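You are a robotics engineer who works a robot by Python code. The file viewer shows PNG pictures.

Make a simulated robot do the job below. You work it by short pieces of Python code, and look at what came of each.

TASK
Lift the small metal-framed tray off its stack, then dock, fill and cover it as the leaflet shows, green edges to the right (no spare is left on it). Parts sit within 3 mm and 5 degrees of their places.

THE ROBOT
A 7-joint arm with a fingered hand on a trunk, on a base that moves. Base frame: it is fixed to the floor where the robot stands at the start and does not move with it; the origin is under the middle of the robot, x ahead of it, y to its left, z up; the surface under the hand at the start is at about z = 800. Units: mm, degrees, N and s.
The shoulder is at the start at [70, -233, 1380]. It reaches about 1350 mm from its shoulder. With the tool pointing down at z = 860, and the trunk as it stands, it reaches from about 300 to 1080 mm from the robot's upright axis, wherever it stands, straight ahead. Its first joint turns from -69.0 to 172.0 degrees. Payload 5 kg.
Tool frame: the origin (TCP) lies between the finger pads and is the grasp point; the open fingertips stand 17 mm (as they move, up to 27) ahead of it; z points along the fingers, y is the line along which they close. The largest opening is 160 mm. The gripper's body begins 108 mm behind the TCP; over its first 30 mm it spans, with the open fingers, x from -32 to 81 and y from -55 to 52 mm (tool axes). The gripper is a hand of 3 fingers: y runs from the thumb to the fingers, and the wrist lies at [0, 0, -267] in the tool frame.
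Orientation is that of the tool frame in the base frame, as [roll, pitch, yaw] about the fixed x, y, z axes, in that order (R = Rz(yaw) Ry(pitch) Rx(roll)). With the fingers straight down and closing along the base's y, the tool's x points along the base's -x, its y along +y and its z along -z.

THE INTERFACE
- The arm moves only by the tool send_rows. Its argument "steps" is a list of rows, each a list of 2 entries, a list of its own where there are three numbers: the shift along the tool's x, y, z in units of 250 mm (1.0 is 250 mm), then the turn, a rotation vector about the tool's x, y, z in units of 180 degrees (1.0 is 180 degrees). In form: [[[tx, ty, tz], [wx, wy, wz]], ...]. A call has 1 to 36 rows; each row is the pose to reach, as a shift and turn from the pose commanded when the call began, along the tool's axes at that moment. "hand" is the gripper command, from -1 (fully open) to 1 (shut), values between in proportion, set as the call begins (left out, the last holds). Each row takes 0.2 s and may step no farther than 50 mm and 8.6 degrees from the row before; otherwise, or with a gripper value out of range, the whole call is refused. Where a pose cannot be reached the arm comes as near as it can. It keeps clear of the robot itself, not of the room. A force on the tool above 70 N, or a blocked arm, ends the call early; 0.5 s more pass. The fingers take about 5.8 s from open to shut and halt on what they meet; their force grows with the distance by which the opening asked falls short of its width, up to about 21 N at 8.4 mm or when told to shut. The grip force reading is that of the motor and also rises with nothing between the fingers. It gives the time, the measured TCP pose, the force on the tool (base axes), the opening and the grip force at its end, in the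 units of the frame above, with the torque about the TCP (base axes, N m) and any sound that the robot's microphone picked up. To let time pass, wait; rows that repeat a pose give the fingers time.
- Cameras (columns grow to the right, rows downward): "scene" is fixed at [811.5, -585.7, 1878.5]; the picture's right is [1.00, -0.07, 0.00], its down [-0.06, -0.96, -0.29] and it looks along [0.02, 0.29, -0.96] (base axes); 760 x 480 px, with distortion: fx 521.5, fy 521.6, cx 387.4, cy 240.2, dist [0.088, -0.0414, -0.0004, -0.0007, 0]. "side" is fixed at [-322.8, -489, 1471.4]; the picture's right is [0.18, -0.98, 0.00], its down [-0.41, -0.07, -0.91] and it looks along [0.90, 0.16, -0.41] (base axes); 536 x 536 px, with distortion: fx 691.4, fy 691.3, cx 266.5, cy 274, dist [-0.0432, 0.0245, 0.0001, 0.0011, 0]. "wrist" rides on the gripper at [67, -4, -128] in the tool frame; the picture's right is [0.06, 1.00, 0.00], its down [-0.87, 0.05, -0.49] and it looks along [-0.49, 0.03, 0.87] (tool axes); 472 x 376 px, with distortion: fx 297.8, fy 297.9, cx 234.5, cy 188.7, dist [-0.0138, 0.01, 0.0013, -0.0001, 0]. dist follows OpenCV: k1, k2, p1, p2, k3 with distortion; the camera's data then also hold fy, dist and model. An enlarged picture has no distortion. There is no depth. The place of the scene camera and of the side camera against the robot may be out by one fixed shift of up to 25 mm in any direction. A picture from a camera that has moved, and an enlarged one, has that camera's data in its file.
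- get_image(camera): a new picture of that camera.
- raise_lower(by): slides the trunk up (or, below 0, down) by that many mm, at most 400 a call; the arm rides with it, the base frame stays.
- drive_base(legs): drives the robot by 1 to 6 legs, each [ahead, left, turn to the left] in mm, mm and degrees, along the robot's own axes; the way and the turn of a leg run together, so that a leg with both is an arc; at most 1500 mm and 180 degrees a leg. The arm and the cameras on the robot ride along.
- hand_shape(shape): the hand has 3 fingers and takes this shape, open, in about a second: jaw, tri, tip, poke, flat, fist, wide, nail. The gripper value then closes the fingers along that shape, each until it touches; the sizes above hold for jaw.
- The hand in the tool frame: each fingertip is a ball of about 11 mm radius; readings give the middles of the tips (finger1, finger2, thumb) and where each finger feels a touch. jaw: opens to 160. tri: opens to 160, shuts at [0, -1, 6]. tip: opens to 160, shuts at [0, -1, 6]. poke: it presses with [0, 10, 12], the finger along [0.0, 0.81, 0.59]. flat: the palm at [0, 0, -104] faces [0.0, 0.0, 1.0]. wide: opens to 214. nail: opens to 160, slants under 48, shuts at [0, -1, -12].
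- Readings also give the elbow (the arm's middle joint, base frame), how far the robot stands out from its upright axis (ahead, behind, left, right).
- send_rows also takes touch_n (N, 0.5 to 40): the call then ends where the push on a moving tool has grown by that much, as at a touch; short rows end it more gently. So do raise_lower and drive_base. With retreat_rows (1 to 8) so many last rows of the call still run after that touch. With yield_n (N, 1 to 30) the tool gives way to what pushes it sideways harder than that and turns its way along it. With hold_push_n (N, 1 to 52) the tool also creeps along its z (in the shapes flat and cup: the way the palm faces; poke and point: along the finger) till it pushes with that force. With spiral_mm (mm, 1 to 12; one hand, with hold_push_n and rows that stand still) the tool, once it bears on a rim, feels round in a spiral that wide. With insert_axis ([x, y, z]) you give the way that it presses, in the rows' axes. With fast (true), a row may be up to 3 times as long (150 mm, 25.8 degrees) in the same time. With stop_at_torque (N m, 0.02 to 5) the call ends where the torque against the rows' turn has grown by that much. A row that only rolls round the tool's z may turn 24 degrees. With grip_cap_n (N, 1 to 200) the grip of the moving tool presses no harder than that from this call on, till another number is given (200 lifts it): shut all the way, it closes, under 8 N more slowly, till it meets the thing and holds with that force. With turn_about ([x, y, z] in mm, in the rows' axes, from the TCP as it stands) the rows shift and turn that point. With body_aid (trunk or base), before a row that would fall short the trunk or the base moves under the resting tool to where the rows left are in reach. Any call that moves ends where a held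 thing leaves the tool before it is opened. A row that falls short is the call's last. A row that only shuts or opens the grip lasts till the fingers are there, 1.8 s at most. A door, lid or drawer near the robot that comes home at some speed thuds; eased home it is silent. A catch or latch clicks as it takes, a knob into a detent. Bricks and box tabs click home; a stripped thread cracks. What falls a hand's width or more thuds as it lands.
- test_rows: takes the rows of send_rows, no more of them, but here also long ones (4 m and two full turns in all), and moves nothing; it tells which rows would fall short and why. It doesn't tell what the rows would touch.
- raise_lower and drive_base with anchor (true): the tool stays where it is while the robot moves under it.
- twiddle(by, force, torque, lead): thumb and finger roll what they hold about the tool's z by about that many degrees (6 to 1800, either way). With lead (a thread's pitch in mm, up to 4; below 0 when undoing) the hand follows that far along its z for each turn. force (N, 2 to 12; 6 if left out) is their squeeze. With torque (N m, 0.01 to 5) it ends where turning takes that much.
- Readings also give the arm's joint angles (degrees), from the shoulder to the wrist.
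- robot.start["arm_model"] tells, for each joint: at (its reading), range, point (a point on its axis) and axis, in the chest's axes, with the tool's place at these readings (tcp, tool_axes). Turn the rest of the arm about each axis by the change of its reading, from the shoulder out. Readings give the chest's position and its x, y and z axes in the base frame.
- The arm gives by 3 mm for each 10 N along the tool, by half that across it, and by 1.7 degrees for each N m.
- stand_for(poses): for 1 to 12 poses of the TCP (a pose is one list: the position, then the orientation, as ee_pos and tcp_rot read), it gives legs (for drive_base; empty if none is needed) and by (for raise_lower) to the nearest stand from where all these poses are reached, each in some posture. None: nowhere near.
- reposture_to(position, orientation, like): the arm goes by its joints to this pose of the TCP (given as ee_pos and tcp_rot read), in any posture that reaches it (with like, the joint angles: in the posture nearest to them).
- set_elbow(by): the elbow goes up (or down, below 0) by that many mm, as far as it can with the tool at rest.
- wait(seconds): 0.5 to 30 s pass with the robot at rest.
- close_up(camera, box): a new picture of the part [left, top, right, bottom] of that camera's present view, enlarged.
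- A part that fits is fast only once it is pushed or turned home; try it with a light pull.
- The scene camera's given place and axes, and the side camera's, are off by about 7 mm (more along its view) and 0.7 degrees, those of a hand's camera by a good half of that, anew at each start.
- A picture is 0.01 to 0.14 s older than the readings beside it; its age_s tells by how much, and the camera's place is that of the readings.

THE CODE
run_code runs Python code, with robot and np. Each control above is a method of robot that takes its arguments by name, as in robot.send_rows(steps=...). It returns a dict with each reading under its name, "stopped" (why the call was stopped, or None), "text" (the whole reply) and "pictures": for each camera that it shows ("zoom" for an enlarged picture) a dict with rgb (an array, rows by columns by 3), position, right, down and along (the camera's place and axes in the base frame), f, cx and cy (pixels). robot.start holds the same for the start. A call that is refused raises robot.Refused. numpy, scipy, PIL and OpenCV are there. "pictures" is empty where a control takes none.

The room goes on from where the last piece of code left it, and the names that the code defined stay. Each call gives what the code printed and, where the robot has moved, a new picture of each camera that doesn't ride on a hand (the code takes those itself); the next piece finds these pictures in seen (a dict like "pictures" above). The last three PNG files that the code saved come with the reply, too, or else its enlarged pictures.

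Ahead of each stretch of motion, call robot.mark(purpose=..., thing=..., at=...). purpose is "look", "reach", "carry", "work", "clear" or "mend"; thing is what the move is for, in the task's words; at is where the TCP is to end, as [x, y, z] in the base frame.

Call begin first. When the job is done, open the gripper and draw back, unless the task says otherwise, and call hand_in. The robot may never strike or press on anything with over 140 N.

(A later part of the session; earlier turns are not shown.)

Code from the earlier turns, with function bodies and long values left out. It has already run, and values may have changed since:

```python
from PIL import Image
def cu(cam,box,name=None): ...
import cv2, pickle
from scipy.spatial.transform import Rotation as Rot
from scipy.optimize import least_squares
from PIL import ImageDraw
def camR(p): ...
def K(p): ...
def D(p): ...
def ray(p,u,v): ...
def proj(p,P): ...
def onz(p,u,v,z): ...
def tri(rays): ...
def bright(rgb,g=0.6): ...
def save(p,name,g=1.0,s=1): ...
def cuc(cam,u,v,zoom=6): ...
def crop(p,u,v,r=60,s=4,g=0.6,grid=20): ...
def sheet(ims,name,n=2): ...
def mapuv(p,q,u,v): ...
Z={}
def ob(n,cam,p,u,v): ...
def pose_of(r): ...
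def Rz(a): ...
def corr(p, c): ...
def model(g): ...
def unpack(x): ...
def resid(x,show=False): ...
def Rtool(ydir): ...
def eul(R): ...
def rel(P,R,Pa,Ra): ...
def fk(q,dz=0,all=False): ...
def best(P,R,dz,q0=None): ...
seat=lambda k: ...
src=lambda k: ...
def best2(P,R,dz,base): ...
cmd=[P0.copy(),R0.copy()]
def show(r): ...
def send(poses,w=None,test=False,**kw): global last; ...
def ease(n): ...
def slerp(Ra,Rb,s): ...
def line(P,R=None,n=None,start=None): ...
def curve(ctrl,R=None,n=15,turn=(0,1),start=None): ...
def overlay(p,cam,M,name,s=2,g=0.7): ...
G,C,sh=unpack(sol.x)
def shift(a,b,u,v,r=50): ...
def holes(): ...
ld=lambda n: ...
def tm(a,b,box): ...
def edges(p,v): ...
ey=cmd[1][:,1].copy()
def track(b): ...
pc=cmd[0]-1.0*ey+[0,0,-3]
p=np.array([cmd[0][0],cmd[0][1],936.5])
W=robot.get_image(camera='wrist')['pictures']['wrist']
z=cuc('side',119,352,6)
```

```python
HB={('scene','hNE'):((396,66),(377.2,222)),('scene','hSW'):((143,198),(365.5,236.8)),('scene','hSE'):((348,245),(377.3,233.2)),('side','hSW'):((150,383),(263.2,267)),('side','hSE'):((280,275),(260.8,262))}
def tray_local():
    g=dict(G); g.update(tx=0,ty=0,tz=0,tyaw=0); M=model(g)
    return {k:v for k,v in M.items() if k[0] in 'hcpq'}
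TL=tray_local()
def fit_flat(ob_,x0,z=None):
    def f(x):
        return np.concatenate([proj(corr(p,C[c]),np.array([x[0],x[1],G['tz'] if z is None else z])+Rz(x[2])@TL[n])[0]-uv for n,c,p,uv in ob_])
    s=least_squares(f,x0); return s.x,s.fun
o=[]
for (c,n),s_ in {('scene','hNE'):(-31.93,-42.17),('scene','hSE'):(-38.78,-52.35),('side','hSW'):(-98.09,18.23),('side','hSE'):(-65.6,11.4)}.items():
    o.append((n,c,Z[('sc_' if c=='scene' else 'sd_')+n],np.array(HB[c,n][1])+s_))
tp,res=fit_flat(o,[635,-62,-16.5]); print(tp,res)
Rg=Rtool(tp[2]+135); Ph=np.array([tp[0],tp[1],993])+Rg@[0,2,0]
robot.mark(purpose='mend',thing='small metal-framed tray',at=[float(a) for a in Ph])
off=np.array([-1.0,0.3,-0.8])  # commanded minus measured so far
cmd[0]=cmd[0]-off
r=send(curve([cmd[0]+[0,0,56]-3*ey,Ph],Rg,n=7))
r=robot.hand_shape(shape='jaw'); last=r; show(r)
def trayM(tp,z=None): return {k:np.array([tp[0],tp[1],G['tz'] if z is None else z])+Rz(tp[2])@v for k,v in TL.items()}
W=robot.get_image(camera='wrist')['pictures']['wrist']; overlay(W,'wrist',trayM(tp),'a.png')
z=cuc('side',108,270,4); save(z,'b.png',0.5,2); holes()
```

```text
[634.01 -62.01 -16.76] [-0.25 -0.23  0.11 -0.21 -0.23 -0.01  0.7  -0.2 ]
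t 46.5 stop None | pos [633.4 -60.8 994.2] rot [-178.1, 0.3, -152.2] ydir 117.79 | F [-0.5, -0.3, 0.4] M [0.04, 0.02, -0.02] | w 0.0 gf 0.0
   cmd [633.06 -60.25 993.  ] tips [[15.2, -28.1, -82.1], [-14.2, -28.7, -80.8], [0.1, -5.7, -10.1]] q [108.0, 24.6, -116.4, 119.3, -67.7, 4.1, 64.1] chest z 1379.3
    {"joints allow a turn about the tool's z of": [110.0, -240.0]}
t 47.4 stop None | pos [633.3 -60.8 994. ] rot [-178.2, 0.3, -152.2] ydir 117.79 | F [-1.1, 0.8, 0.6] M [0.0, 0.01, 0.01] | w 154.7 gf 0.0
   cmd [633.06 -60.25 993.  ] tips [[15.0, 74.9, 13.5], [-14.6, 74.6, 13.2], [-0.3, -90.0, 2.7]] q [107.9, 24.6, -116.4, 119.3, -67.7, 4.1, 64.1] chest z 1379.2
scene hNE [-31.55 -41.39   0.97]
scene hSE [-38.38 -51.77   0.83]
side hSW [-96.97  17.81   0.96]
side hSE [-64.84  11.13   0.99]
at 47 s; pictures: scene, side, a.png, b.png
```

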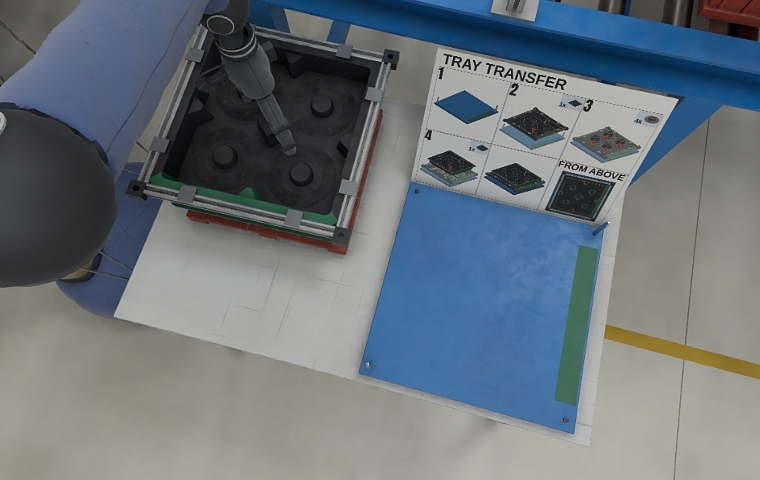

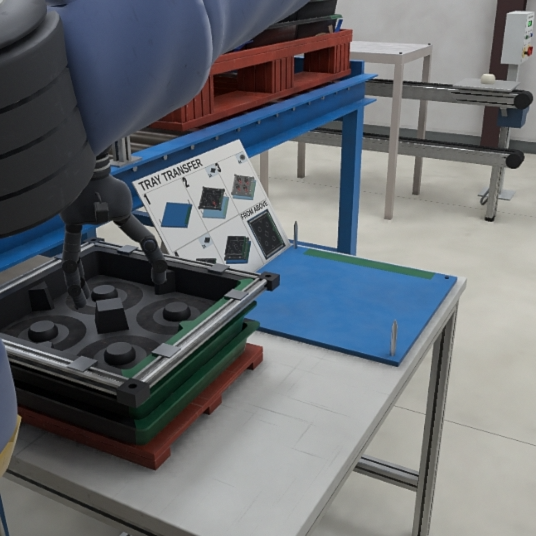

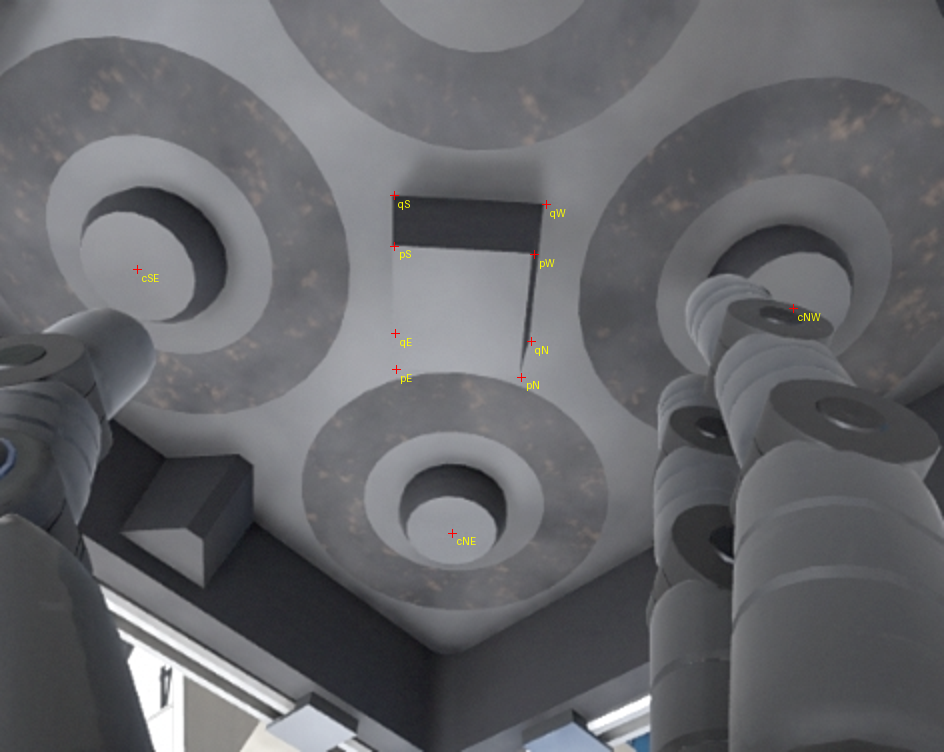

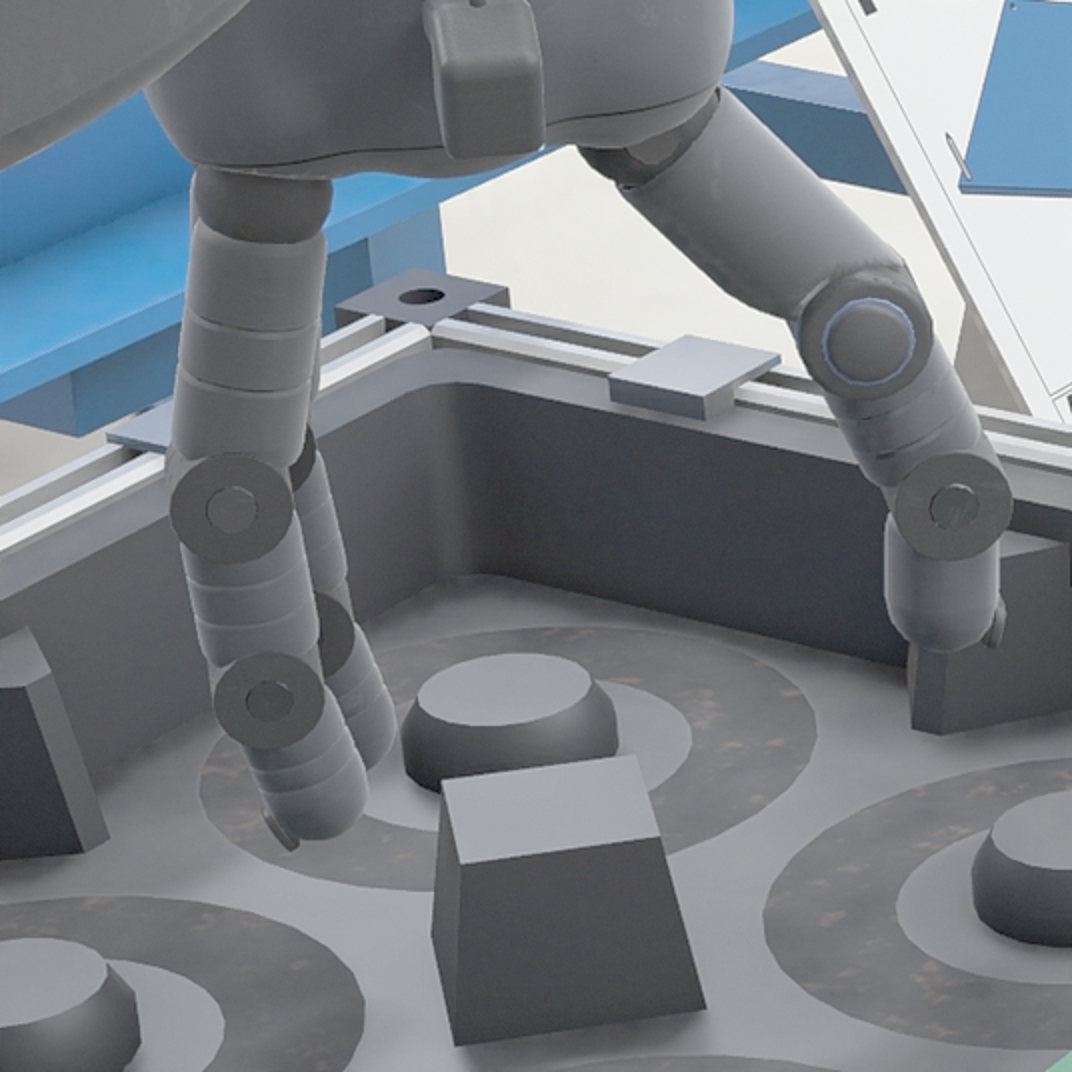

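```python
cmd[0],cmd[1]=pose_of(last)
Ps=np.array([tp[0],tp[1],955])+Rg@[0.5,2,0]
r=send(line(Ps,Rg,n=10),w=108)
W=robot.get_image(camera='wrist')['pictures']['wrist']; overlay(W,'wrist',trayM(tp),'a.png')
z=cuc('side',108,295,4); save(z,'b.png',0.5,2)
```

```text
t 49.8 stop None | pos [633.6 -59.4 953.5] rot [179.7, -0.2, -151.7] ydir 118.3 | F [-0.4, -0.3, -0.6] M [0.0, -0.02, -0.01] | w 106.0 gf 0.0
   cmd [632.62 -60.48 955.  ] tips [[14.8, 64.2, 7.6], [-14.8, 64.4, 6.2], [-0.5, -64.8, 4.7]] q [104.3, 25.3, -117.2, 117.8, -65.6, 2.0, 61.5] chest z 1379.2
    {"joints allow a turn about the tool's z of": [110.0, -240.0]}
at 50 s; pictures: scene, side, a.png, b.png
```

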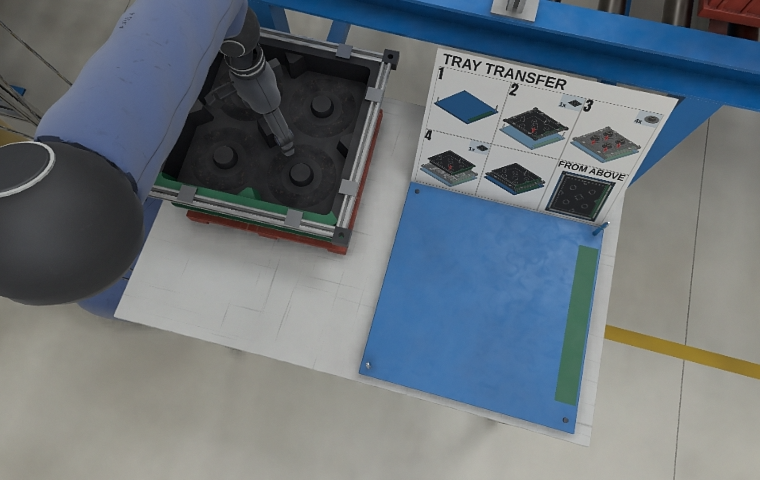

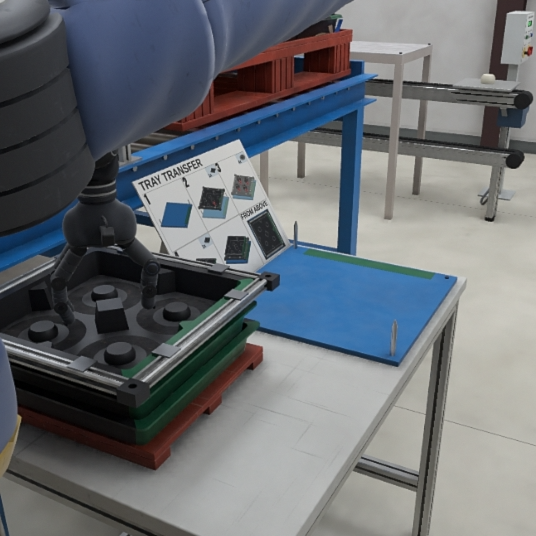

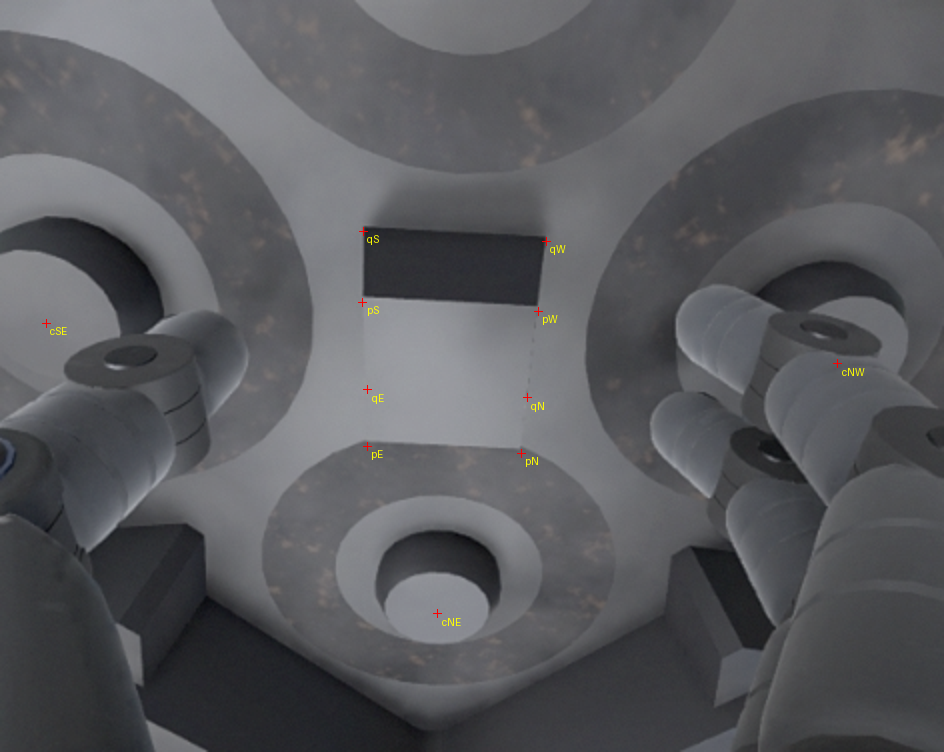

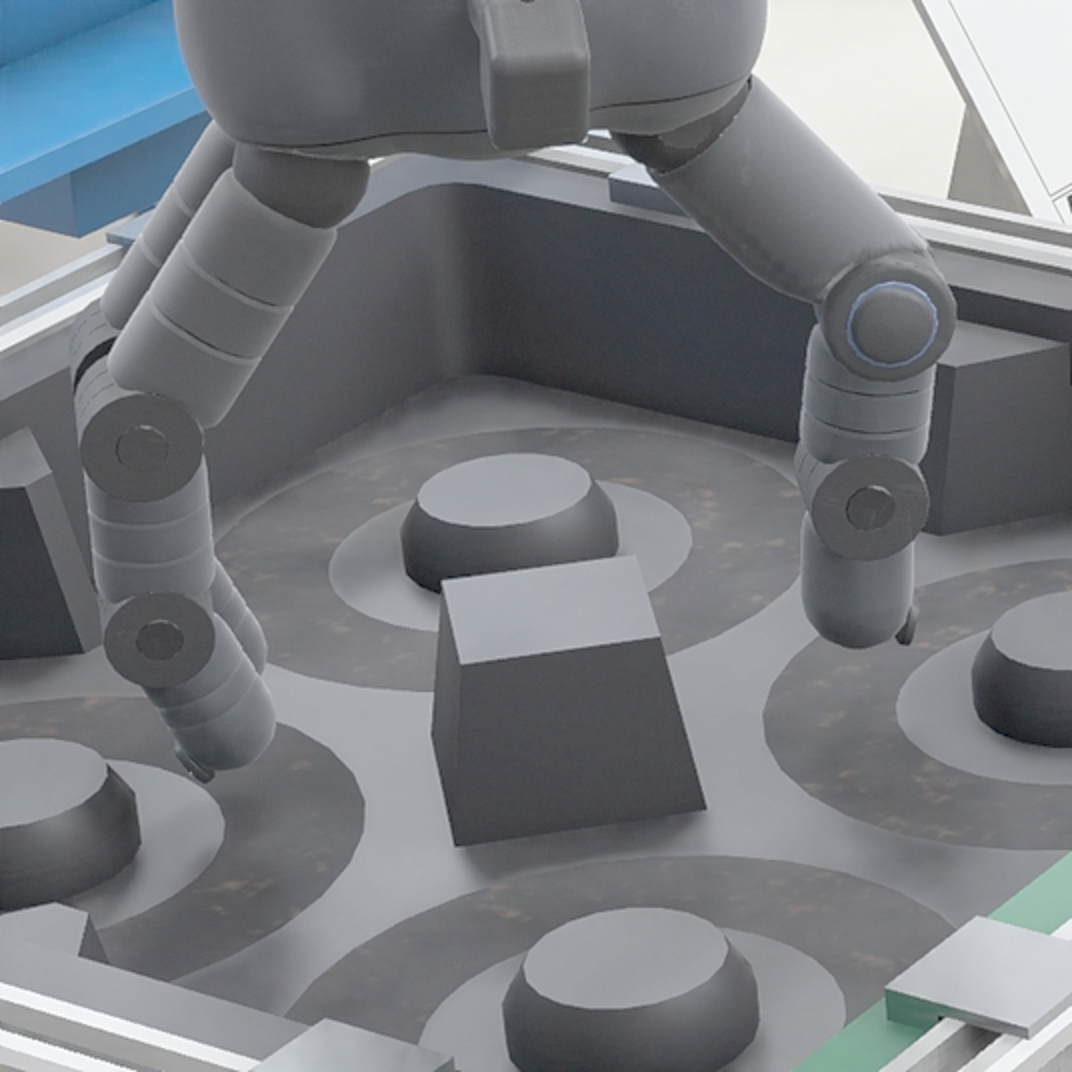

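```python
from scipy.ndimage import map_coordinates, gaussian_filter
def circ(c,r,n=48,a0=0,a1=360):
    a=np.radians(np.linspace(a0,a1,n,endpoint=False)+ (a1-a0)/n/2); e=np.c_[np.cos(a),np.sin(a),0*a]
    return np.array(c)+r*e, np.c_[-np.sin(a),np.cos(a),0*a]
def seg(a,b,n=10):
    t=np.linspace(.12,.88,n)[:,None]; a=np.array(a,float);b=np.array(b,float)
    return a+(b-a)*t, np.tile((b-a)/np.linalg.norm(b-a),(n,1))
def cat(L): return np.vstack([l[0] for l in L]),np.vstack([l[1] for l in L])
def edgefit(views,fun,x0,ranges=(8,5,3,2),prior=None,thr=1.2,name=None,s=2):
    # views: list of (picture, cam, mask or None); fun(x,i)-> points, tangents in base frame
    x=np.array(x0,float); Q=[corr(p,C[c]) for p,c,m in views]
    Gs=[gaussian_filter(bright(p['rgb'],0.7).astype(float),(0.7,0.7,0)) for p,c,m in views]
    for R_ in ranges:
        meas=[]
        for i,(q,g) in enumerate(zip(Q,Gs)):
            P,Tn=fun(x,i); X=(P-q['position'])@camR(q); uv=proj(q,P); t=proj(q,P+0.2*Tn)-uv; t/=np.linalg.norm(t,axis=1)[:,None]+1e-9; n=np.c_[-t[:,1],t[:,0]]
            H,Wd=g.shape[:2]; ok=(X[:,2]>20)&(uv[:,0]>R_+2)&(uv[:,0]<Wd-R_-3)&(uv[:,1]>R_+2)&(uv[:,1]<H-R_-3)
            m=views[i][2]
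            if m is not None: ok&=m[np.clip(uv[:,1],0,H-1).astype(int),np.clip(uv[:,0],0,Wd-1).astype(int)]
            ss=np.arange(-R_-.5,R_+.51,.25); pp=uv[:,None,:]+n[:,None,:]*ss[None,:,None]
            pr=np.mean([np.stack([map_coordinates(g[...,ch],[(pp+o*t[:,None,:])[...,1],(pp+o*t[:,None,:])[...,0]],order=1,mode='nearest') for ch in range(3)],-1) for o in (-1,0,1)],0)
            d=np.linalg.norm(pr[:,4:]-pr[:,:-4],axis=2)/1.73; sc=ss[2:-2]; j=d.argmax(1)
            ok&=(d.max(1)>thr)&(j>0)&(j<len(sc)-1)
            meas.append((ok,uv+n*sc[j][:,None],n))
        def f(x):
            r=[(((proj(q,fun(x,i)[0])-m)*n).sum(1))[ok] for i,(q,(ok,m,n)) in enumerate(zip(Q,meas))]
            return np.concatenate(r+([prior(x)] if prior else []))
        so=least_squares(f,x,loss='cauchy',f_scale=max(0.4,R_/5)); x=so.x
    if name:
        ims=[]
        for i,q in enumerate(Q):
            im=Image.fromarray(bright(views[i][0]['rgb'],0.6)); im=im.resize((im.width*s,im.height*s),Image.BICUBIC); d=ImageDraw.Draw(im)
            for (u,v),o in zip((proj(q,fun(x,i)[0])+.5)*s,meas[i][0]):
                if abs(u)<5000 and abs(v)<5000: d.ellipse([u-1,v-1,u+1,v+1],fill='lime' if o else 'red')
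            ims.append(im)
        sheet(ims,name,min(len(ims),2))
    return x,(len(so.fun),round(float(np.mean(np.abs(so.fun)<0.8)),2),round(float(np.median(np.abs(so.fun))),2))
def fingermask(p,r,extra=0):
    P,R=pose_of(r); q=corr(p,C['wrist']); m=np.ones(p['rgb'].shape[:2],np.uint8)
    for t in r['fingertips']:
        t=np.array(t); s_=np.sign(t[1]); yp=55+0.3*abs(t[1])
        ch=[t,np.array([t[0],s_*(abs(t[1])*0.75+26),-12]),np.array([t[0],s_*yp,-48]),np.array([t[0],s_*38,-100])]
        for a,b in zip(ch[:-1],ch[1:]):
            for u in np.linspace(0,1,10):
                X=P+R@(a+(b-a)*u); dep=np.dot(X-q['position'],q['along']); Y=(X-q['position'])@camR(q)
                uv=np.array([q['cx'],q['cy']])+q['f']*Y[:2]/Y[2]
                cv2.circle(m,(int(uv[0]),int(uv[1])),int(q['f']*(17+extra)/dep),0,-1)
    return m>0
def rigid(x,P,Tn):
    R=Rot.from_euler('xyz',x[3:6],degrees=True).as_matrix(); return P@R.T+x[:3],Tn@R.T
FZ=G['qz']
def tray_edges(ro,ri,rt):
    L=[]
    for k in ['NE','NW','SW','SE']:
        c=TL['c'+k]; L+=[circ([c[0],c[1],FZ],ro,60),circ([c[0],c[1],FZ],ri,36),circ(c,rt,20)]
    for a,b in ['NE','ES','SW','WN']: L+=[seg(TL['p'+a],TL['p'+b],8)]
    return cat(L)
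x,info=edgefit([(W,'wrist',fingermask(W,last))],lambda x,i:rigid(x,*tray_edges(*x[6:9])),[tp[0]-1,tp[1]-1,G['tz'],0,0,tp[2],66,38,19],ranges=(10,6,4,2,2),name='a.png')
print(x,info,tp)
P,R=pose_of(last); print('tray floor centre in tool',R.T@(rigid(x,np.array([[0,0,FZ]]),np.zeros((1,3)))[0][0]-P))
```

```text
[633.42 -62.68 967.01   0.13   0.12 -16.76  67.45  39.76  18.85] (246, 0.99, 0.03) [634.01 -62.01 -16.76]
tray floor centre in tool [ 1.58 -2.84 36.34]
at 50 s; pictures: a.png
```

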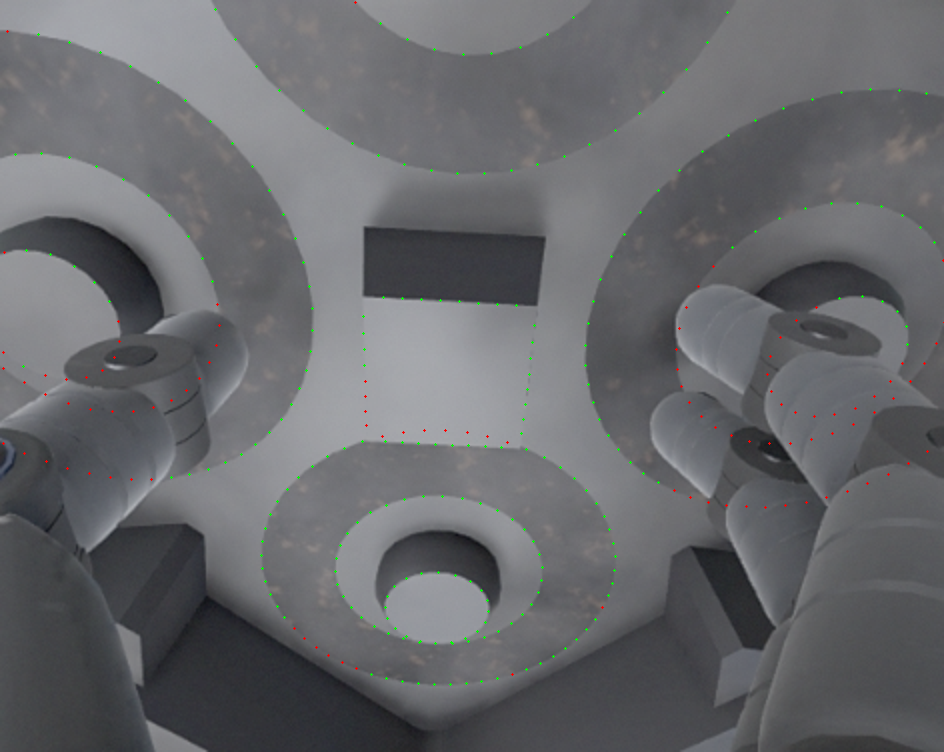

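```python
TE=tray_edges(67.45,39.76,18.85); xt=x[:6].copy()
def wrist_tray(x0,name=None,ranges=(8,5,3,2)):
    W=robot.get_image(camera='wrist')['pictures']['wrist']
    x,info=edgefit([(W,'wrist',fingermask(W,last))],lambda x,i:rigid(x,*TE),x0,ranges=ranges,name=name)
    P,R=pose_of(last); c=R.T@(rigid(x,np.array([[0,0,FZ]]),np.zeros((1,3)))[0][0]-P)
    print('   tray',x,info,'floor centre in tool',c); return x,c
p=cmd[0]+cmd[1]@[1.4,-0.8,0]+[0,0,-22.5]
r=send(line(p,n=6)+[(p,cmd[1])]*2,w=116); xt,c=wrist_tray(xt)
r=send([tuple(cmd)]*3,w=140); xt,c=wrist_tray(xt,'a.png')
z=cuc('side',108,305,4); save(z,'b.png',0.5,2)
```

```text
t 51.5 stop None | pos [632.3 -60.9 934.7] rot [179.6, -0.1, -151.6] ydir 118.4 | F [-0.3, 0.0, 8.6] M [0.08, 0.05, 0.04] | w 116.2 gf 0.1
   cmd [631.77 -61.85 932.5 ] tips [[14.6, 67.9, 5.6], [-15.0, 69.0, 6.2], [-0.2, -70.3, 3.8]] q [103.0, 25.2, -118.3, 117.2, -64.5, 0.6, 60.7] chest z 1380.4
    {'mean force': [-0.06, 0.01, 8.33], 'touch': [[13.0, 73.8, 17.9], [-15.7, 73.5, 17.2], [-1.3, -78.5, 16.9]], "joints allow a turn about the tool's z of": [110.0, -240.0]}
   tray [634.29 -62.91 967.02   0.17   0.03 -16.79] (225, 1.0, 0.03) floor centre in tool [-0.91 -2.72 17.51]
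t 53.6 stop None | pos [632.7 -59.7 936.1] rot [179.7, -0.1, -151.8] ydir 118.2 | F [-0.5, 1.3, 3.9] M [-0.01, -0.01, 0.0] | w 134.8 gf 0.0
   cmd [631.77 -61.85 932.5 ] tips [[14.3, 76.9, 7.6], [-15.0, 75.9, 6.9], [0.7, -75.9, 5.8]] q [103.1, 25.1, -118.2, 117.3, -64.7, 0.6, 61.0] chest z 1380.3
    {'mean force': [-0.6, 0.72, 3.27], 'touch': [[8.4, 84.7, 10.7], [-9.8, 84.9, 10.6], [-0.7, -86.8, 9.5]], "joints allow a turn about the tool's z of": [110.0, -240.0]}
   tray [634.28 -63.74 967.77   0.17   0.14 -16.75] (227, 1.0, 0.03) floor centre in tool [ 0.46 -4.21 18.17]
at 54 s; pictures: scene, side, a.png, b.png
```

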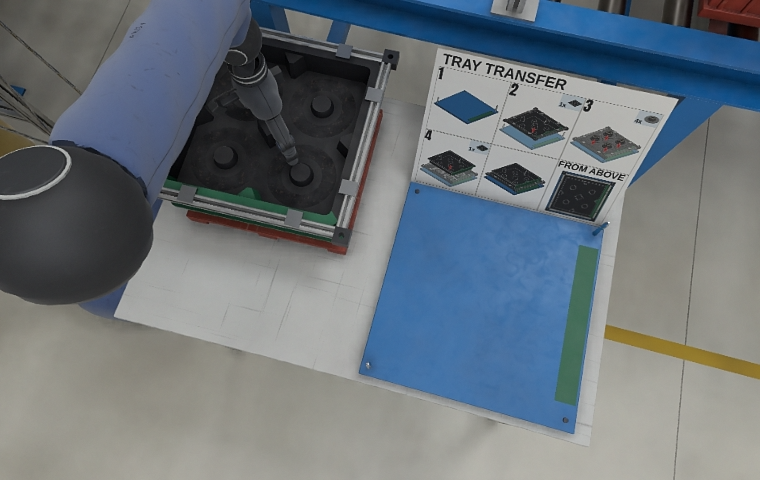

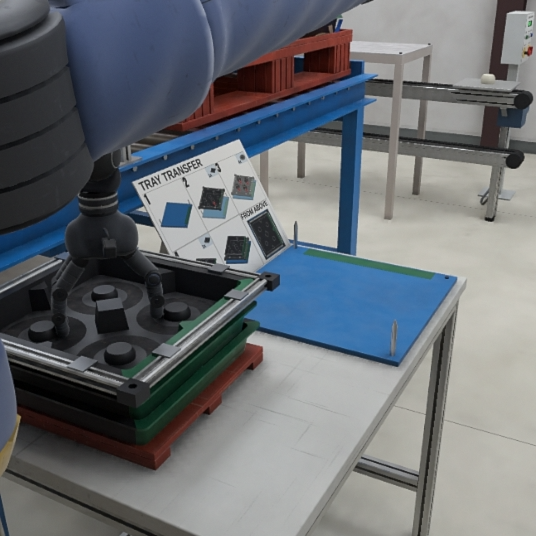

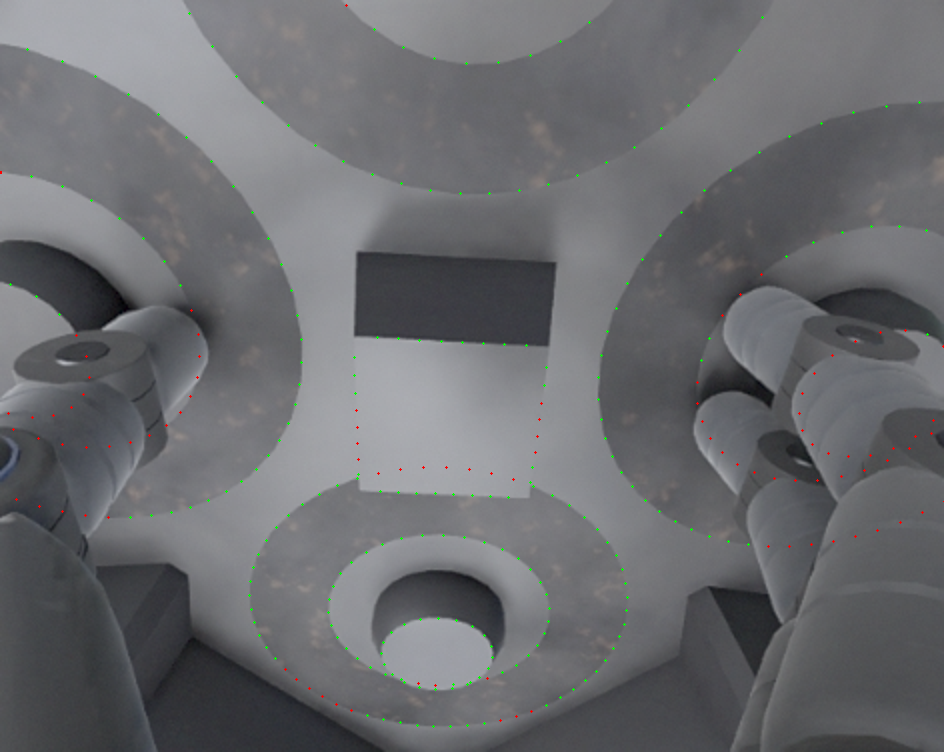

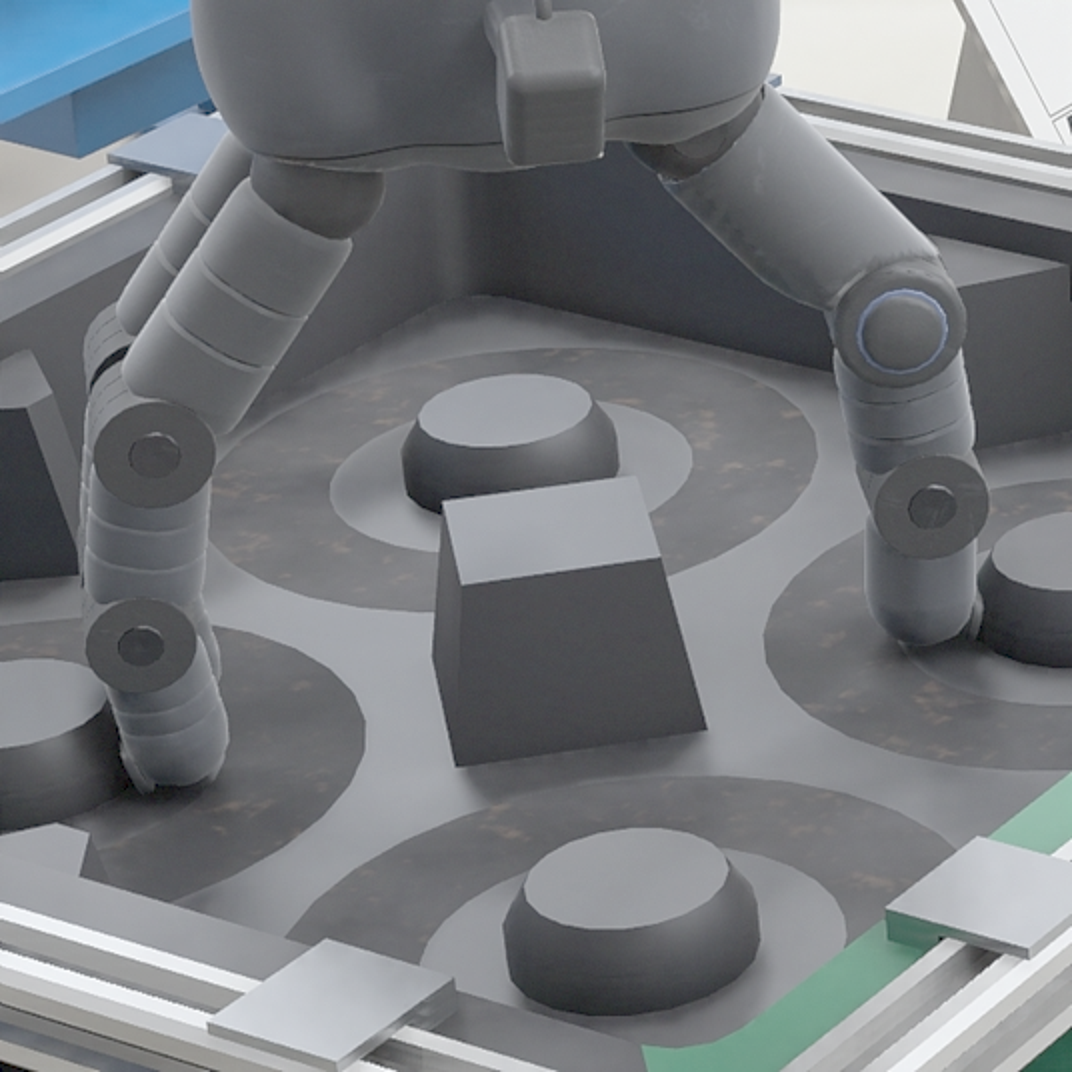

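```python
pc=cmd[0].copy()
r=send([(pc+[0,0,z],cmd[1]) for z in [1.5,3,4.5,5.5,6.5,7.5,8.5,9.5,10,10,10]])
xt,c=wrist_tray(xt,'a.png'); holes()
z=cuc('side',108,305,4); save(z,'b.png',0.5,2)
```

```text
t 56.0 stop None | pos [632.8 -62.9 941.7] rot [-180.0, -0.1, -151.8] ydir 118.2 | F [2.7, -4.0, 0.7] M [-0.1, -0.08, 0.0] | w 137.5 gf 0.0
   cmd [631.77 -61.85 942.5 ] tips [[14.1, 80.9, 6.2], [-14.9, 81.1, 5.6], [-0.3, -76.5, 4.9]] q [103.5, 25.2, -117.9, 117.5, -65.2, 0.9, 61.4] chest z 1379.9
    {'mean force': [3.09, -4.77, 0.04], 'touch': [[8.5, 86.8, 15.4], [-8.8, 87.0, 16.4], [-1.0, -85.1, 16.6]], "joints allow a turn about the tool's z of": [110.0, -240.0]}
   tray [632.62 -62.71 967.27   0.15   0.07 -16.71] (239, 0.99, 0.02) floor centre in tool [-0.02  0.39 24.28]
scene hNE [-31.69 -41.51   0.97]
scene hSE [-38.54 -51.84   0.83]
side hSW [-97.28  18.18   0.96]
side hSE [-64.95  11.34   0.99]
at 56 s; pictures: scene, side, a.png, b.png
```

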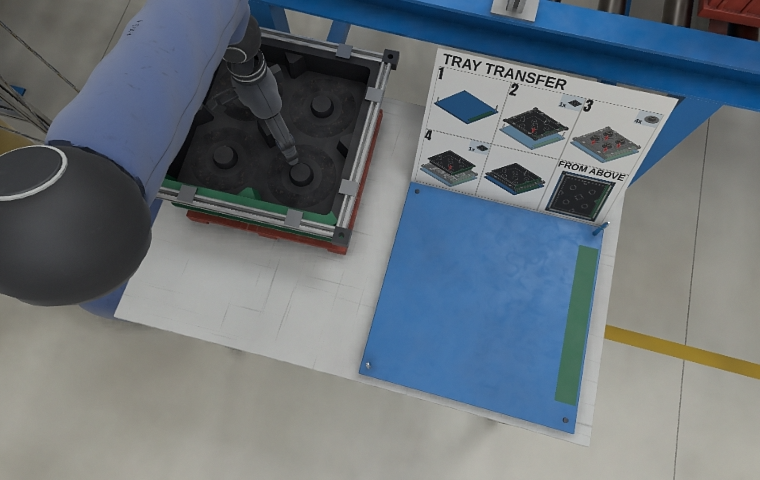

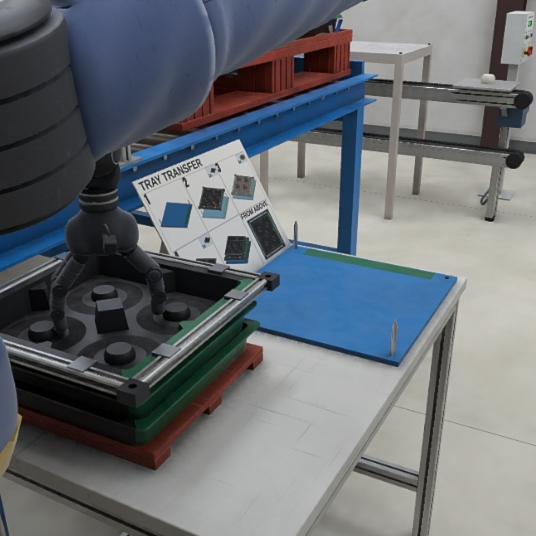

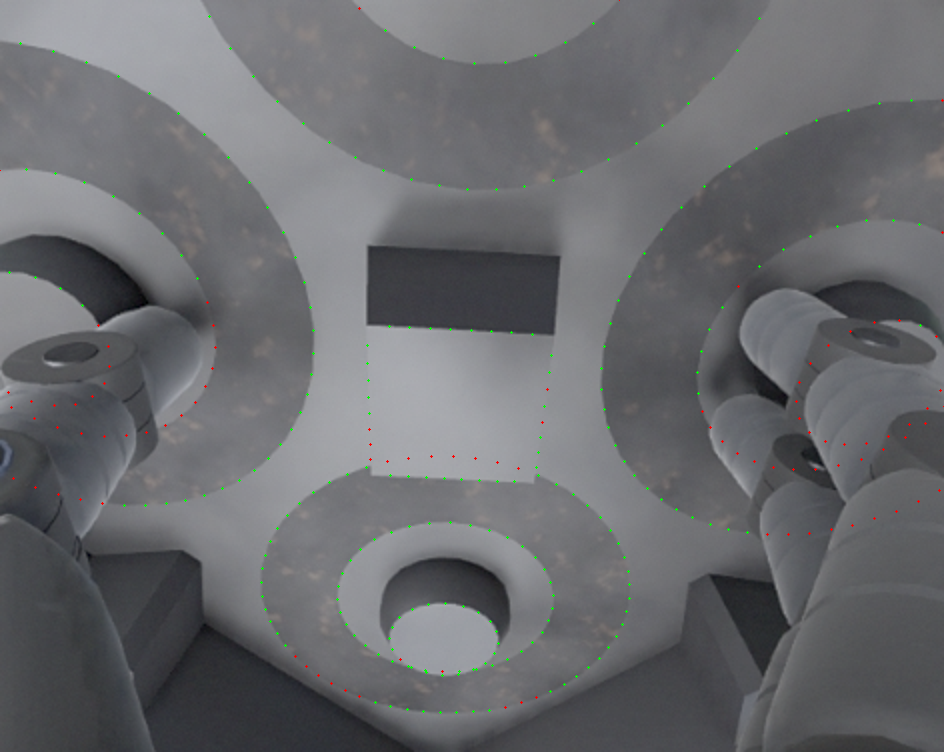

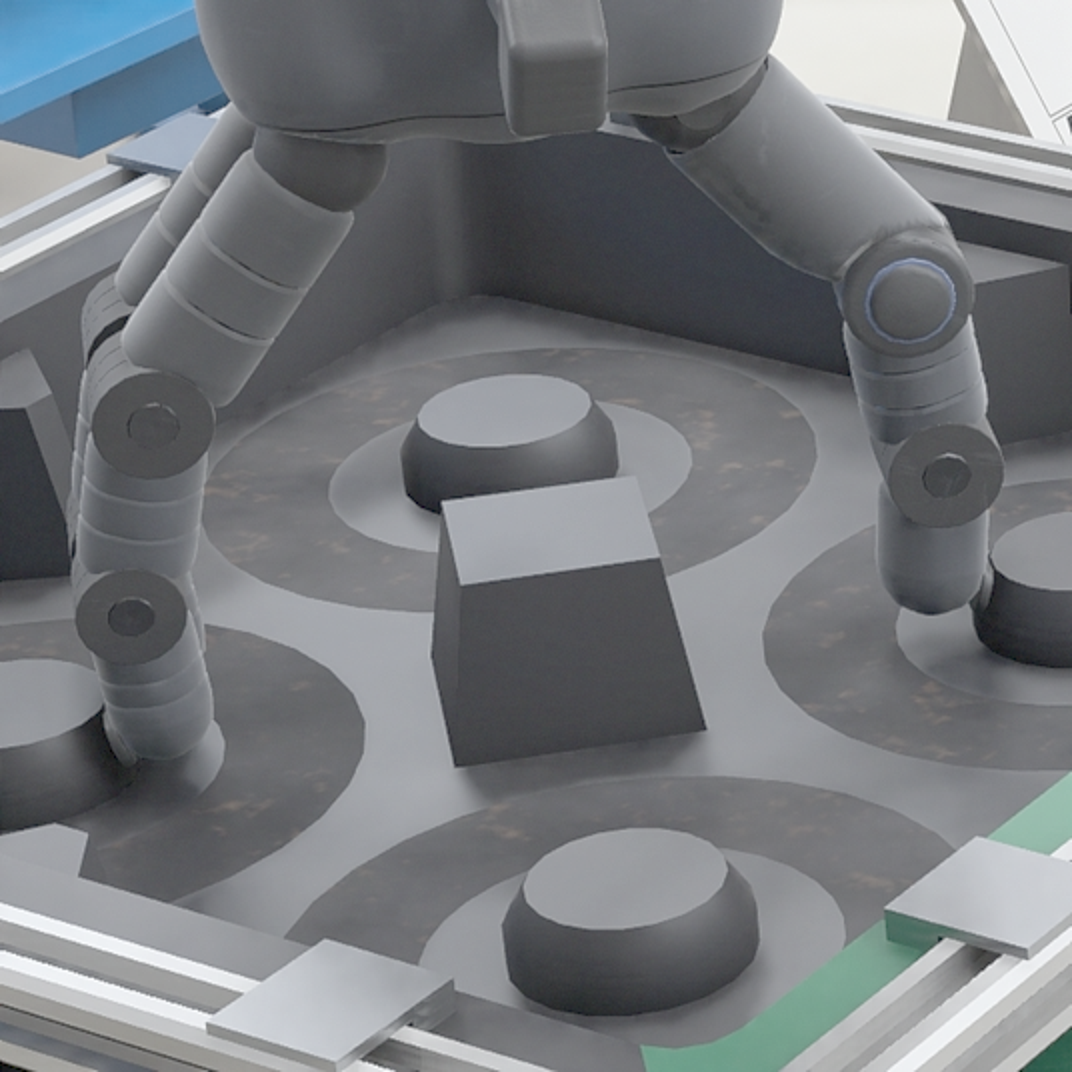

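```python
p=cmd[0]+cmd[1]@[0,-1.5,0]; p[2]=959
r=send(line(p,n=17),w=46); xt,c=wrist_tray(xt)
pc=cmd[0]+cmd[1]@[c[0],c[1]+0.5,0]
r=send([(pc+[0,0,-z],cmd[1]) for z in [0,1,2,3,4,5,6,7,8,9,10,11,12,12,12]],w=0); xt,c=wrist_tray(xt)
save(cuc('wrist',226,180,2),'a.png',0.7)
```

```text
t 61.4 stop None | pos [631.7 -61.2 959.1] rot [179.7, -0.1, -151.7] ydir 118.3 | F [-0.4, 0.3, 0.3] M [-0.01, 0.02, 0.03] | w 46.0 gf 0.0
   cmd [632.48 -63.17 959.  ] tips [[14.9, 32.7, 6.2], [-15.0, 33.6, 6.6], [-0.1, -34.9, 5.3]] q [104.6, 25.7, -116.9, 118.1, -65.9, 2.3, 61.5] chest z 1380.0
    {"joints allow a turn about the tool's z of": [110.0, -240.0]}
   tray [634.28 -62.42 967.22   0.1    0.24 -16.67] (220, 1.0, 0.02) floor centre in tool [-1.68 -2.31 41.72]
t 64.5 stop None | pos [634.9 -61.9 956.3] rot [179.5, -0.1, -151.6] ydir 118.4 | F [-4.9, -0.9, 25.2] M [0.07, 0.11, -0.02] | w 37.7 gf 20.5
   cmd [634.81 -63.97 947.  ] tips [[15.0, 29.3, 6.0], [-15.3, 29.5, 6.5], [1.0, -27.5, 4.2]] q [104.1, 25.8, -117.0, 117.3, -65.7, 2.2, 60.5] chest z 1381.0
    {'mean force': [-5.71, 0.0, 24.96], 'touch': [[15.5, 21.8, 7.3], [-14.7, 22.3, 7.2], [0.2, -17.9, 4.7]], "joints allow a turn about the tool's z of": [110.0, -240.0]}
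   tray [634.09 -63.68 967.46   0.23   0.2  -16.74] (214, 0.98, 0.03) floor centre in tool [ 1.47 -1.26 38.69]
at 65 s; pictures: scene, side, a.png
```

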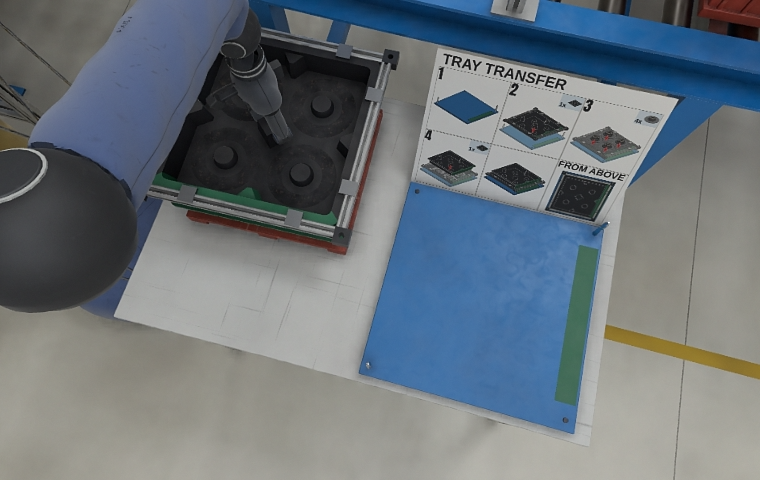

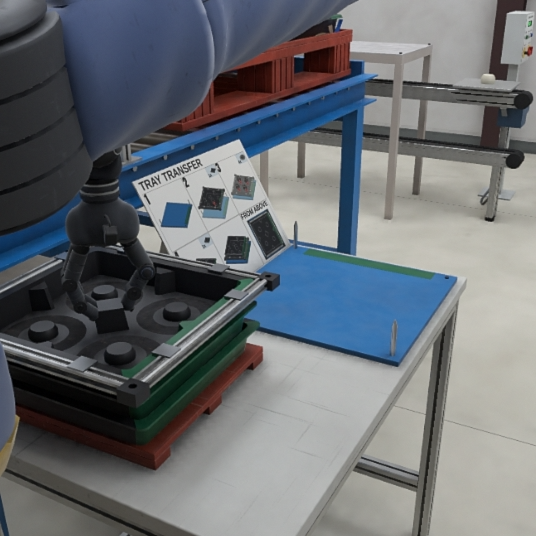

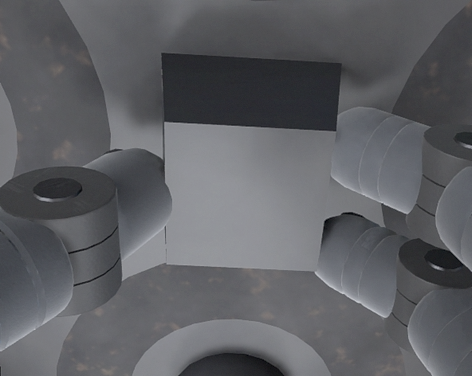

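```python
Rb=cmd[1].copy(); pc=cmd[0]+Rb@[1.5,0,0]
for i,a in enumerate([6,-6,6,-6,0]):
    dz=4.0 if last['wrist_force'][2]<38 else 1.0
    if c[2]<23.5: dz=0; a=0
    pc=pc+[0,0,-dz]
    r=send(line(pc,Rz(a)@Rb,n=4)); xt,c=wrist_tray(xt,ranges=(12,8,5,3,2))
    if r['stopped'] or a==0: break
save(cuc('wrist',226,180,2),'a.png',0.7)
```

```text
t 65.6 stop None | pos [636.2 -63.3 954.2] rot [179.8, 0.1, -146.8] ydir 123.2 | F [-1.3, 3.9, 27.0] M [0.12, 0.1, -0.62] | w 38.9 gf 21.1
   cmd [633.49 -64.68 943.  ] tips [[14.9, 31.0, 5.8], [-15.0, 28.9, 5.0], [1.0, -27.5, 4.2]] q [104.6, 25.5, -118.0, 117.4, -64.9, 2.0, 55.9] chest z 1381.0
    {'touch': [[15.6, 23.9, 7.6], [-15.4, 20.9, 6.1], [-0.8, -20.3, 5.4]], "joints allow a turn about the tool's z of": [120.0, -230.0]}
   tray [633.99 -62.95 967.73   0.16   0.28 -16.59] (211, 0.99, 0.06) floor centre in tool [ 1.78  1.65 36.32]
t 66.6 stop None | pos [635.5 -62.4 950.5] rot [179.7, 0.0, -156.6] ydir 113.4 | F [-0.8, 2.1, 29.1] M [0.13, 0.01, 0.65] | w 40.3 gf 20.9
   cmd [633.49 -64.68 939.  ] tips [[14.9, 28.9, 5.2], [-15.3, 32.2, 5.3], [1.0, -27.5, 4.2]] q [103.5, 25.8, -117.0, 117.2, -65.8, 1.5, 65.5] chest z 1381.0
    {'touch': [[15.5, 22.3, 6.0], [-16.4, 24.6, 7.2], [1.2, -20.0, 5.0]], "joints allow a turn about the tool's z of": [110.0, -240.0]}
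   tray [633.18 -63.38 967.89   0.13   0.18 -16.73] (202, 0.99, 0.02) floor centre in tool [ 2.56  0.04 32.46]
t 67.6 stop None | pos [635.3 -62.7 946.4] rot [179.7, 0.5, -146.7] ydir 123.3 | F [0.0, 2.1, 32.1] M [0.11, 0.06, -0.68] | w 41.2 gf 20.9
   cmd [633.49 -64.68 935.  ] tips [[14.2, 32.4, 5.1], [-14.8, 28.7, 4.5], [0.0, -28.8, 3.9]] q [104.0, 25.5, -118.2, 117.3, -64.5, 1.1, 55.8] chest z 1379.5
    {'touch': [[16.0, 24.2, 7.0], [-15.2, 22.9, 6.0], [-0.8, -21.3, 5.0]], "joints allow a turn about the tool's z of": [120.0, -230.0]}
   tray [634.05 -62.48 966.68   0.24   0.27 -16.71] (199, 0.98, 0.03) floor centre in tool [ 1.17  1.04 29.57]
t 68.7 stop None | pos [634.8 -61.8 942.3] rot [179.5, 0.1, -156.7] ydir 113.3 | F [-1.2, -0.1, 31.8] M [0.08, -0.04, 0.69] | w 41.9 gf 21.1
   cmd [633.49 -64.68 931.  ] tips [[15.4, 29.5, 5.2], [-15.1, 32.0, 6.0], [-0.1, -30.6, 4.0]] q [102.9, 25.8, -117.1, 116.9, -65.5, 0.9, 65.3] chest z 1379.5
    {'touch': [[16.1, 22.2, 5.5], [-15.9, 25.3, 7.5], [0.9, -22.6, 5.0]], "joints allow a turn about the tool's z of": [110.0, -240.0]}
   tray [634.04 -62.99 966.76   0.08   0.15 -16.75] (190, 0.98, 0.04) floor centre in tool [ 1.27 -0.87 25.38]
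t 69.6 stop None | pos [636.6 -61.9 940.1] rot [179.6, 0.1, -152.2] ydir 117.8 | F [-2.5, 1.6, 35.2] M [0.14, 0.1, -0.34] | w 42.3 gf 20.9
   cmd [633.49 -64.68 927.  ] tips [[15.5, 30.6, 5.3], [-15.4, 31.8, 5.0], [-0.1, -30.6, 4.0]] q [103.4, 25.4, -118.2, 116.8, -64.6, 1.0, 61.0] chest z 1379.9
    {'touch': [[15.2, 23.8, 6.5], [-14.4, 24.1, 6.6], [0.5, -22.0, 5.1]], "joints allow a turn about the tool's z of": [110.0, -240.0]}
   tray [632.73 -62.8  966.86   0.13   0.08 -16.55] (193, 0.98, 0.02) floor centre in tool [ 3.86  0.97 23.09]
at 70 s; pictures: scene, side, a.png
```

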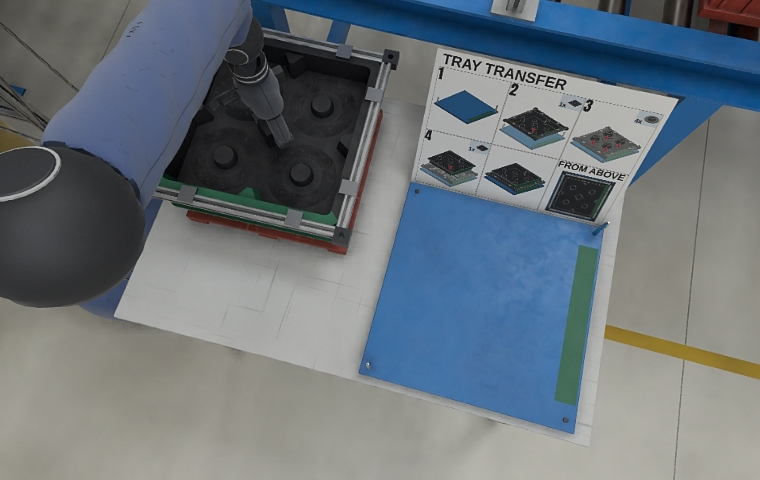

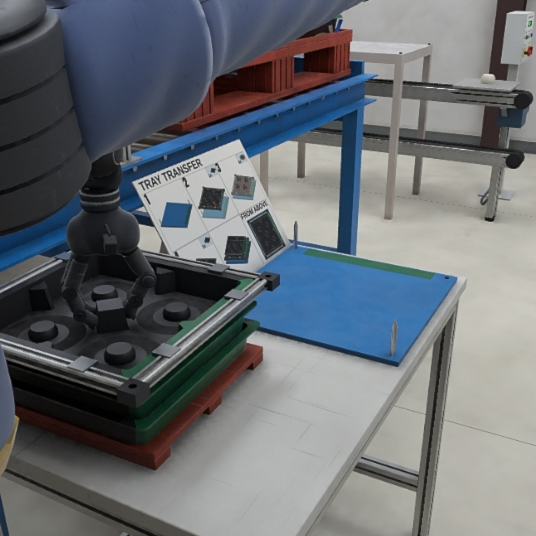

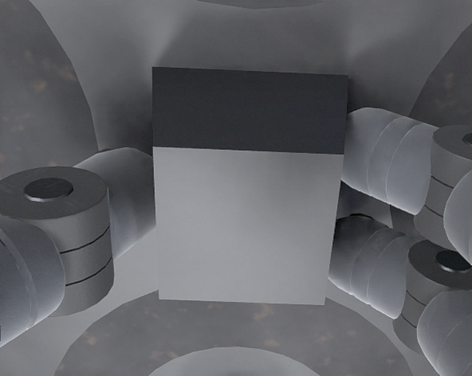

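```python
pc=pc+Rb@[2.5,1.5,0]+[0,0,3]
r=send(line(pc,Rz(4)@Rb,n=3)+line(pc+[0,0,2],Rz(-3)@Rb,n=3,start=(pc,Rz(4)@Rb))); xt,c=wrist_tray(xt,ranges=(12,8,5,3,2))
pc=pc+[0,0,4]+Rb@[np.clip(c[0],-1.5,1.5)*0.7,0,0]
r=send(line(pc,Rz(0.7)@Rb,n=3)+[(pc,Rb)]*3); xt,c=wrist_tray(xt,ranges=(12,8,5,3,2))
```

```text
t 71.1 stop None | pos [634.7 -62.8 939.6] rot [179.7, 0.1, -153.9] ydir 116.1 | F [4.1, 3.8, 19.4] M [0.17, -0.05, 0.52] | w 41.5 gf 21.1
   cmd [630.58 -64.54 932.  ] tips [[15.0, 31.0, 5.1], [-14.6, 32.2, 6.2], [0.3, -30.3, 4.1]] q [103.2, 25.6, -117.7, 117.3, -65.1, 0.7, 62.9] chest z 1379.6
    {'touch': [[15.1, 22.7, 7.8], [-15.3, 24.8, 7.5], [0.6, -21.5, 6.0]], "joints allow a turn about the tool's z of": [110.0, -240.0]}
   tray [633.6  -62.81 967.62   0.23   0.09 -16.96] (188, 0.98, 0.03) floor centre in tool [ 0.95  0.56 21.84]
t 72.3 stop None | pos [634.3 -62.8 940. ] rot [179.8, 0.3, -151.9] ydir 118.1 | F [6.6, 5.1, 12.6] M [0.08, -0.04, -0.16] | w 41.1 gf 20.9
   cmd [629.99 -64.86 934.  ] tips [[15.0, 31.0, 5.1], [-15.1, 30.1, 5.7], [0.3, -30.3, 4.1]] q [103.2, 25.7, -117.7, 117.7, -65.0, 0.3, 61.1] chest z 1378.7
    {'mean force': [7.01, 5.49, 11.39], 'touch': [[14.5, 23.6, 6.6], [-15.3, 23.8, 6.4], [0.6, -21.7, 6.5]], "joints allow a turn about the tool's z of": [110.0, -240.0]}
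   tray [632.99 -63.09 967.13   0.22   0.2  -16.76] (194, 0.98, 0.04) floor centre in tool [ 1.4   0.55 22.72]
at 72 s; pictures: scene, side
```

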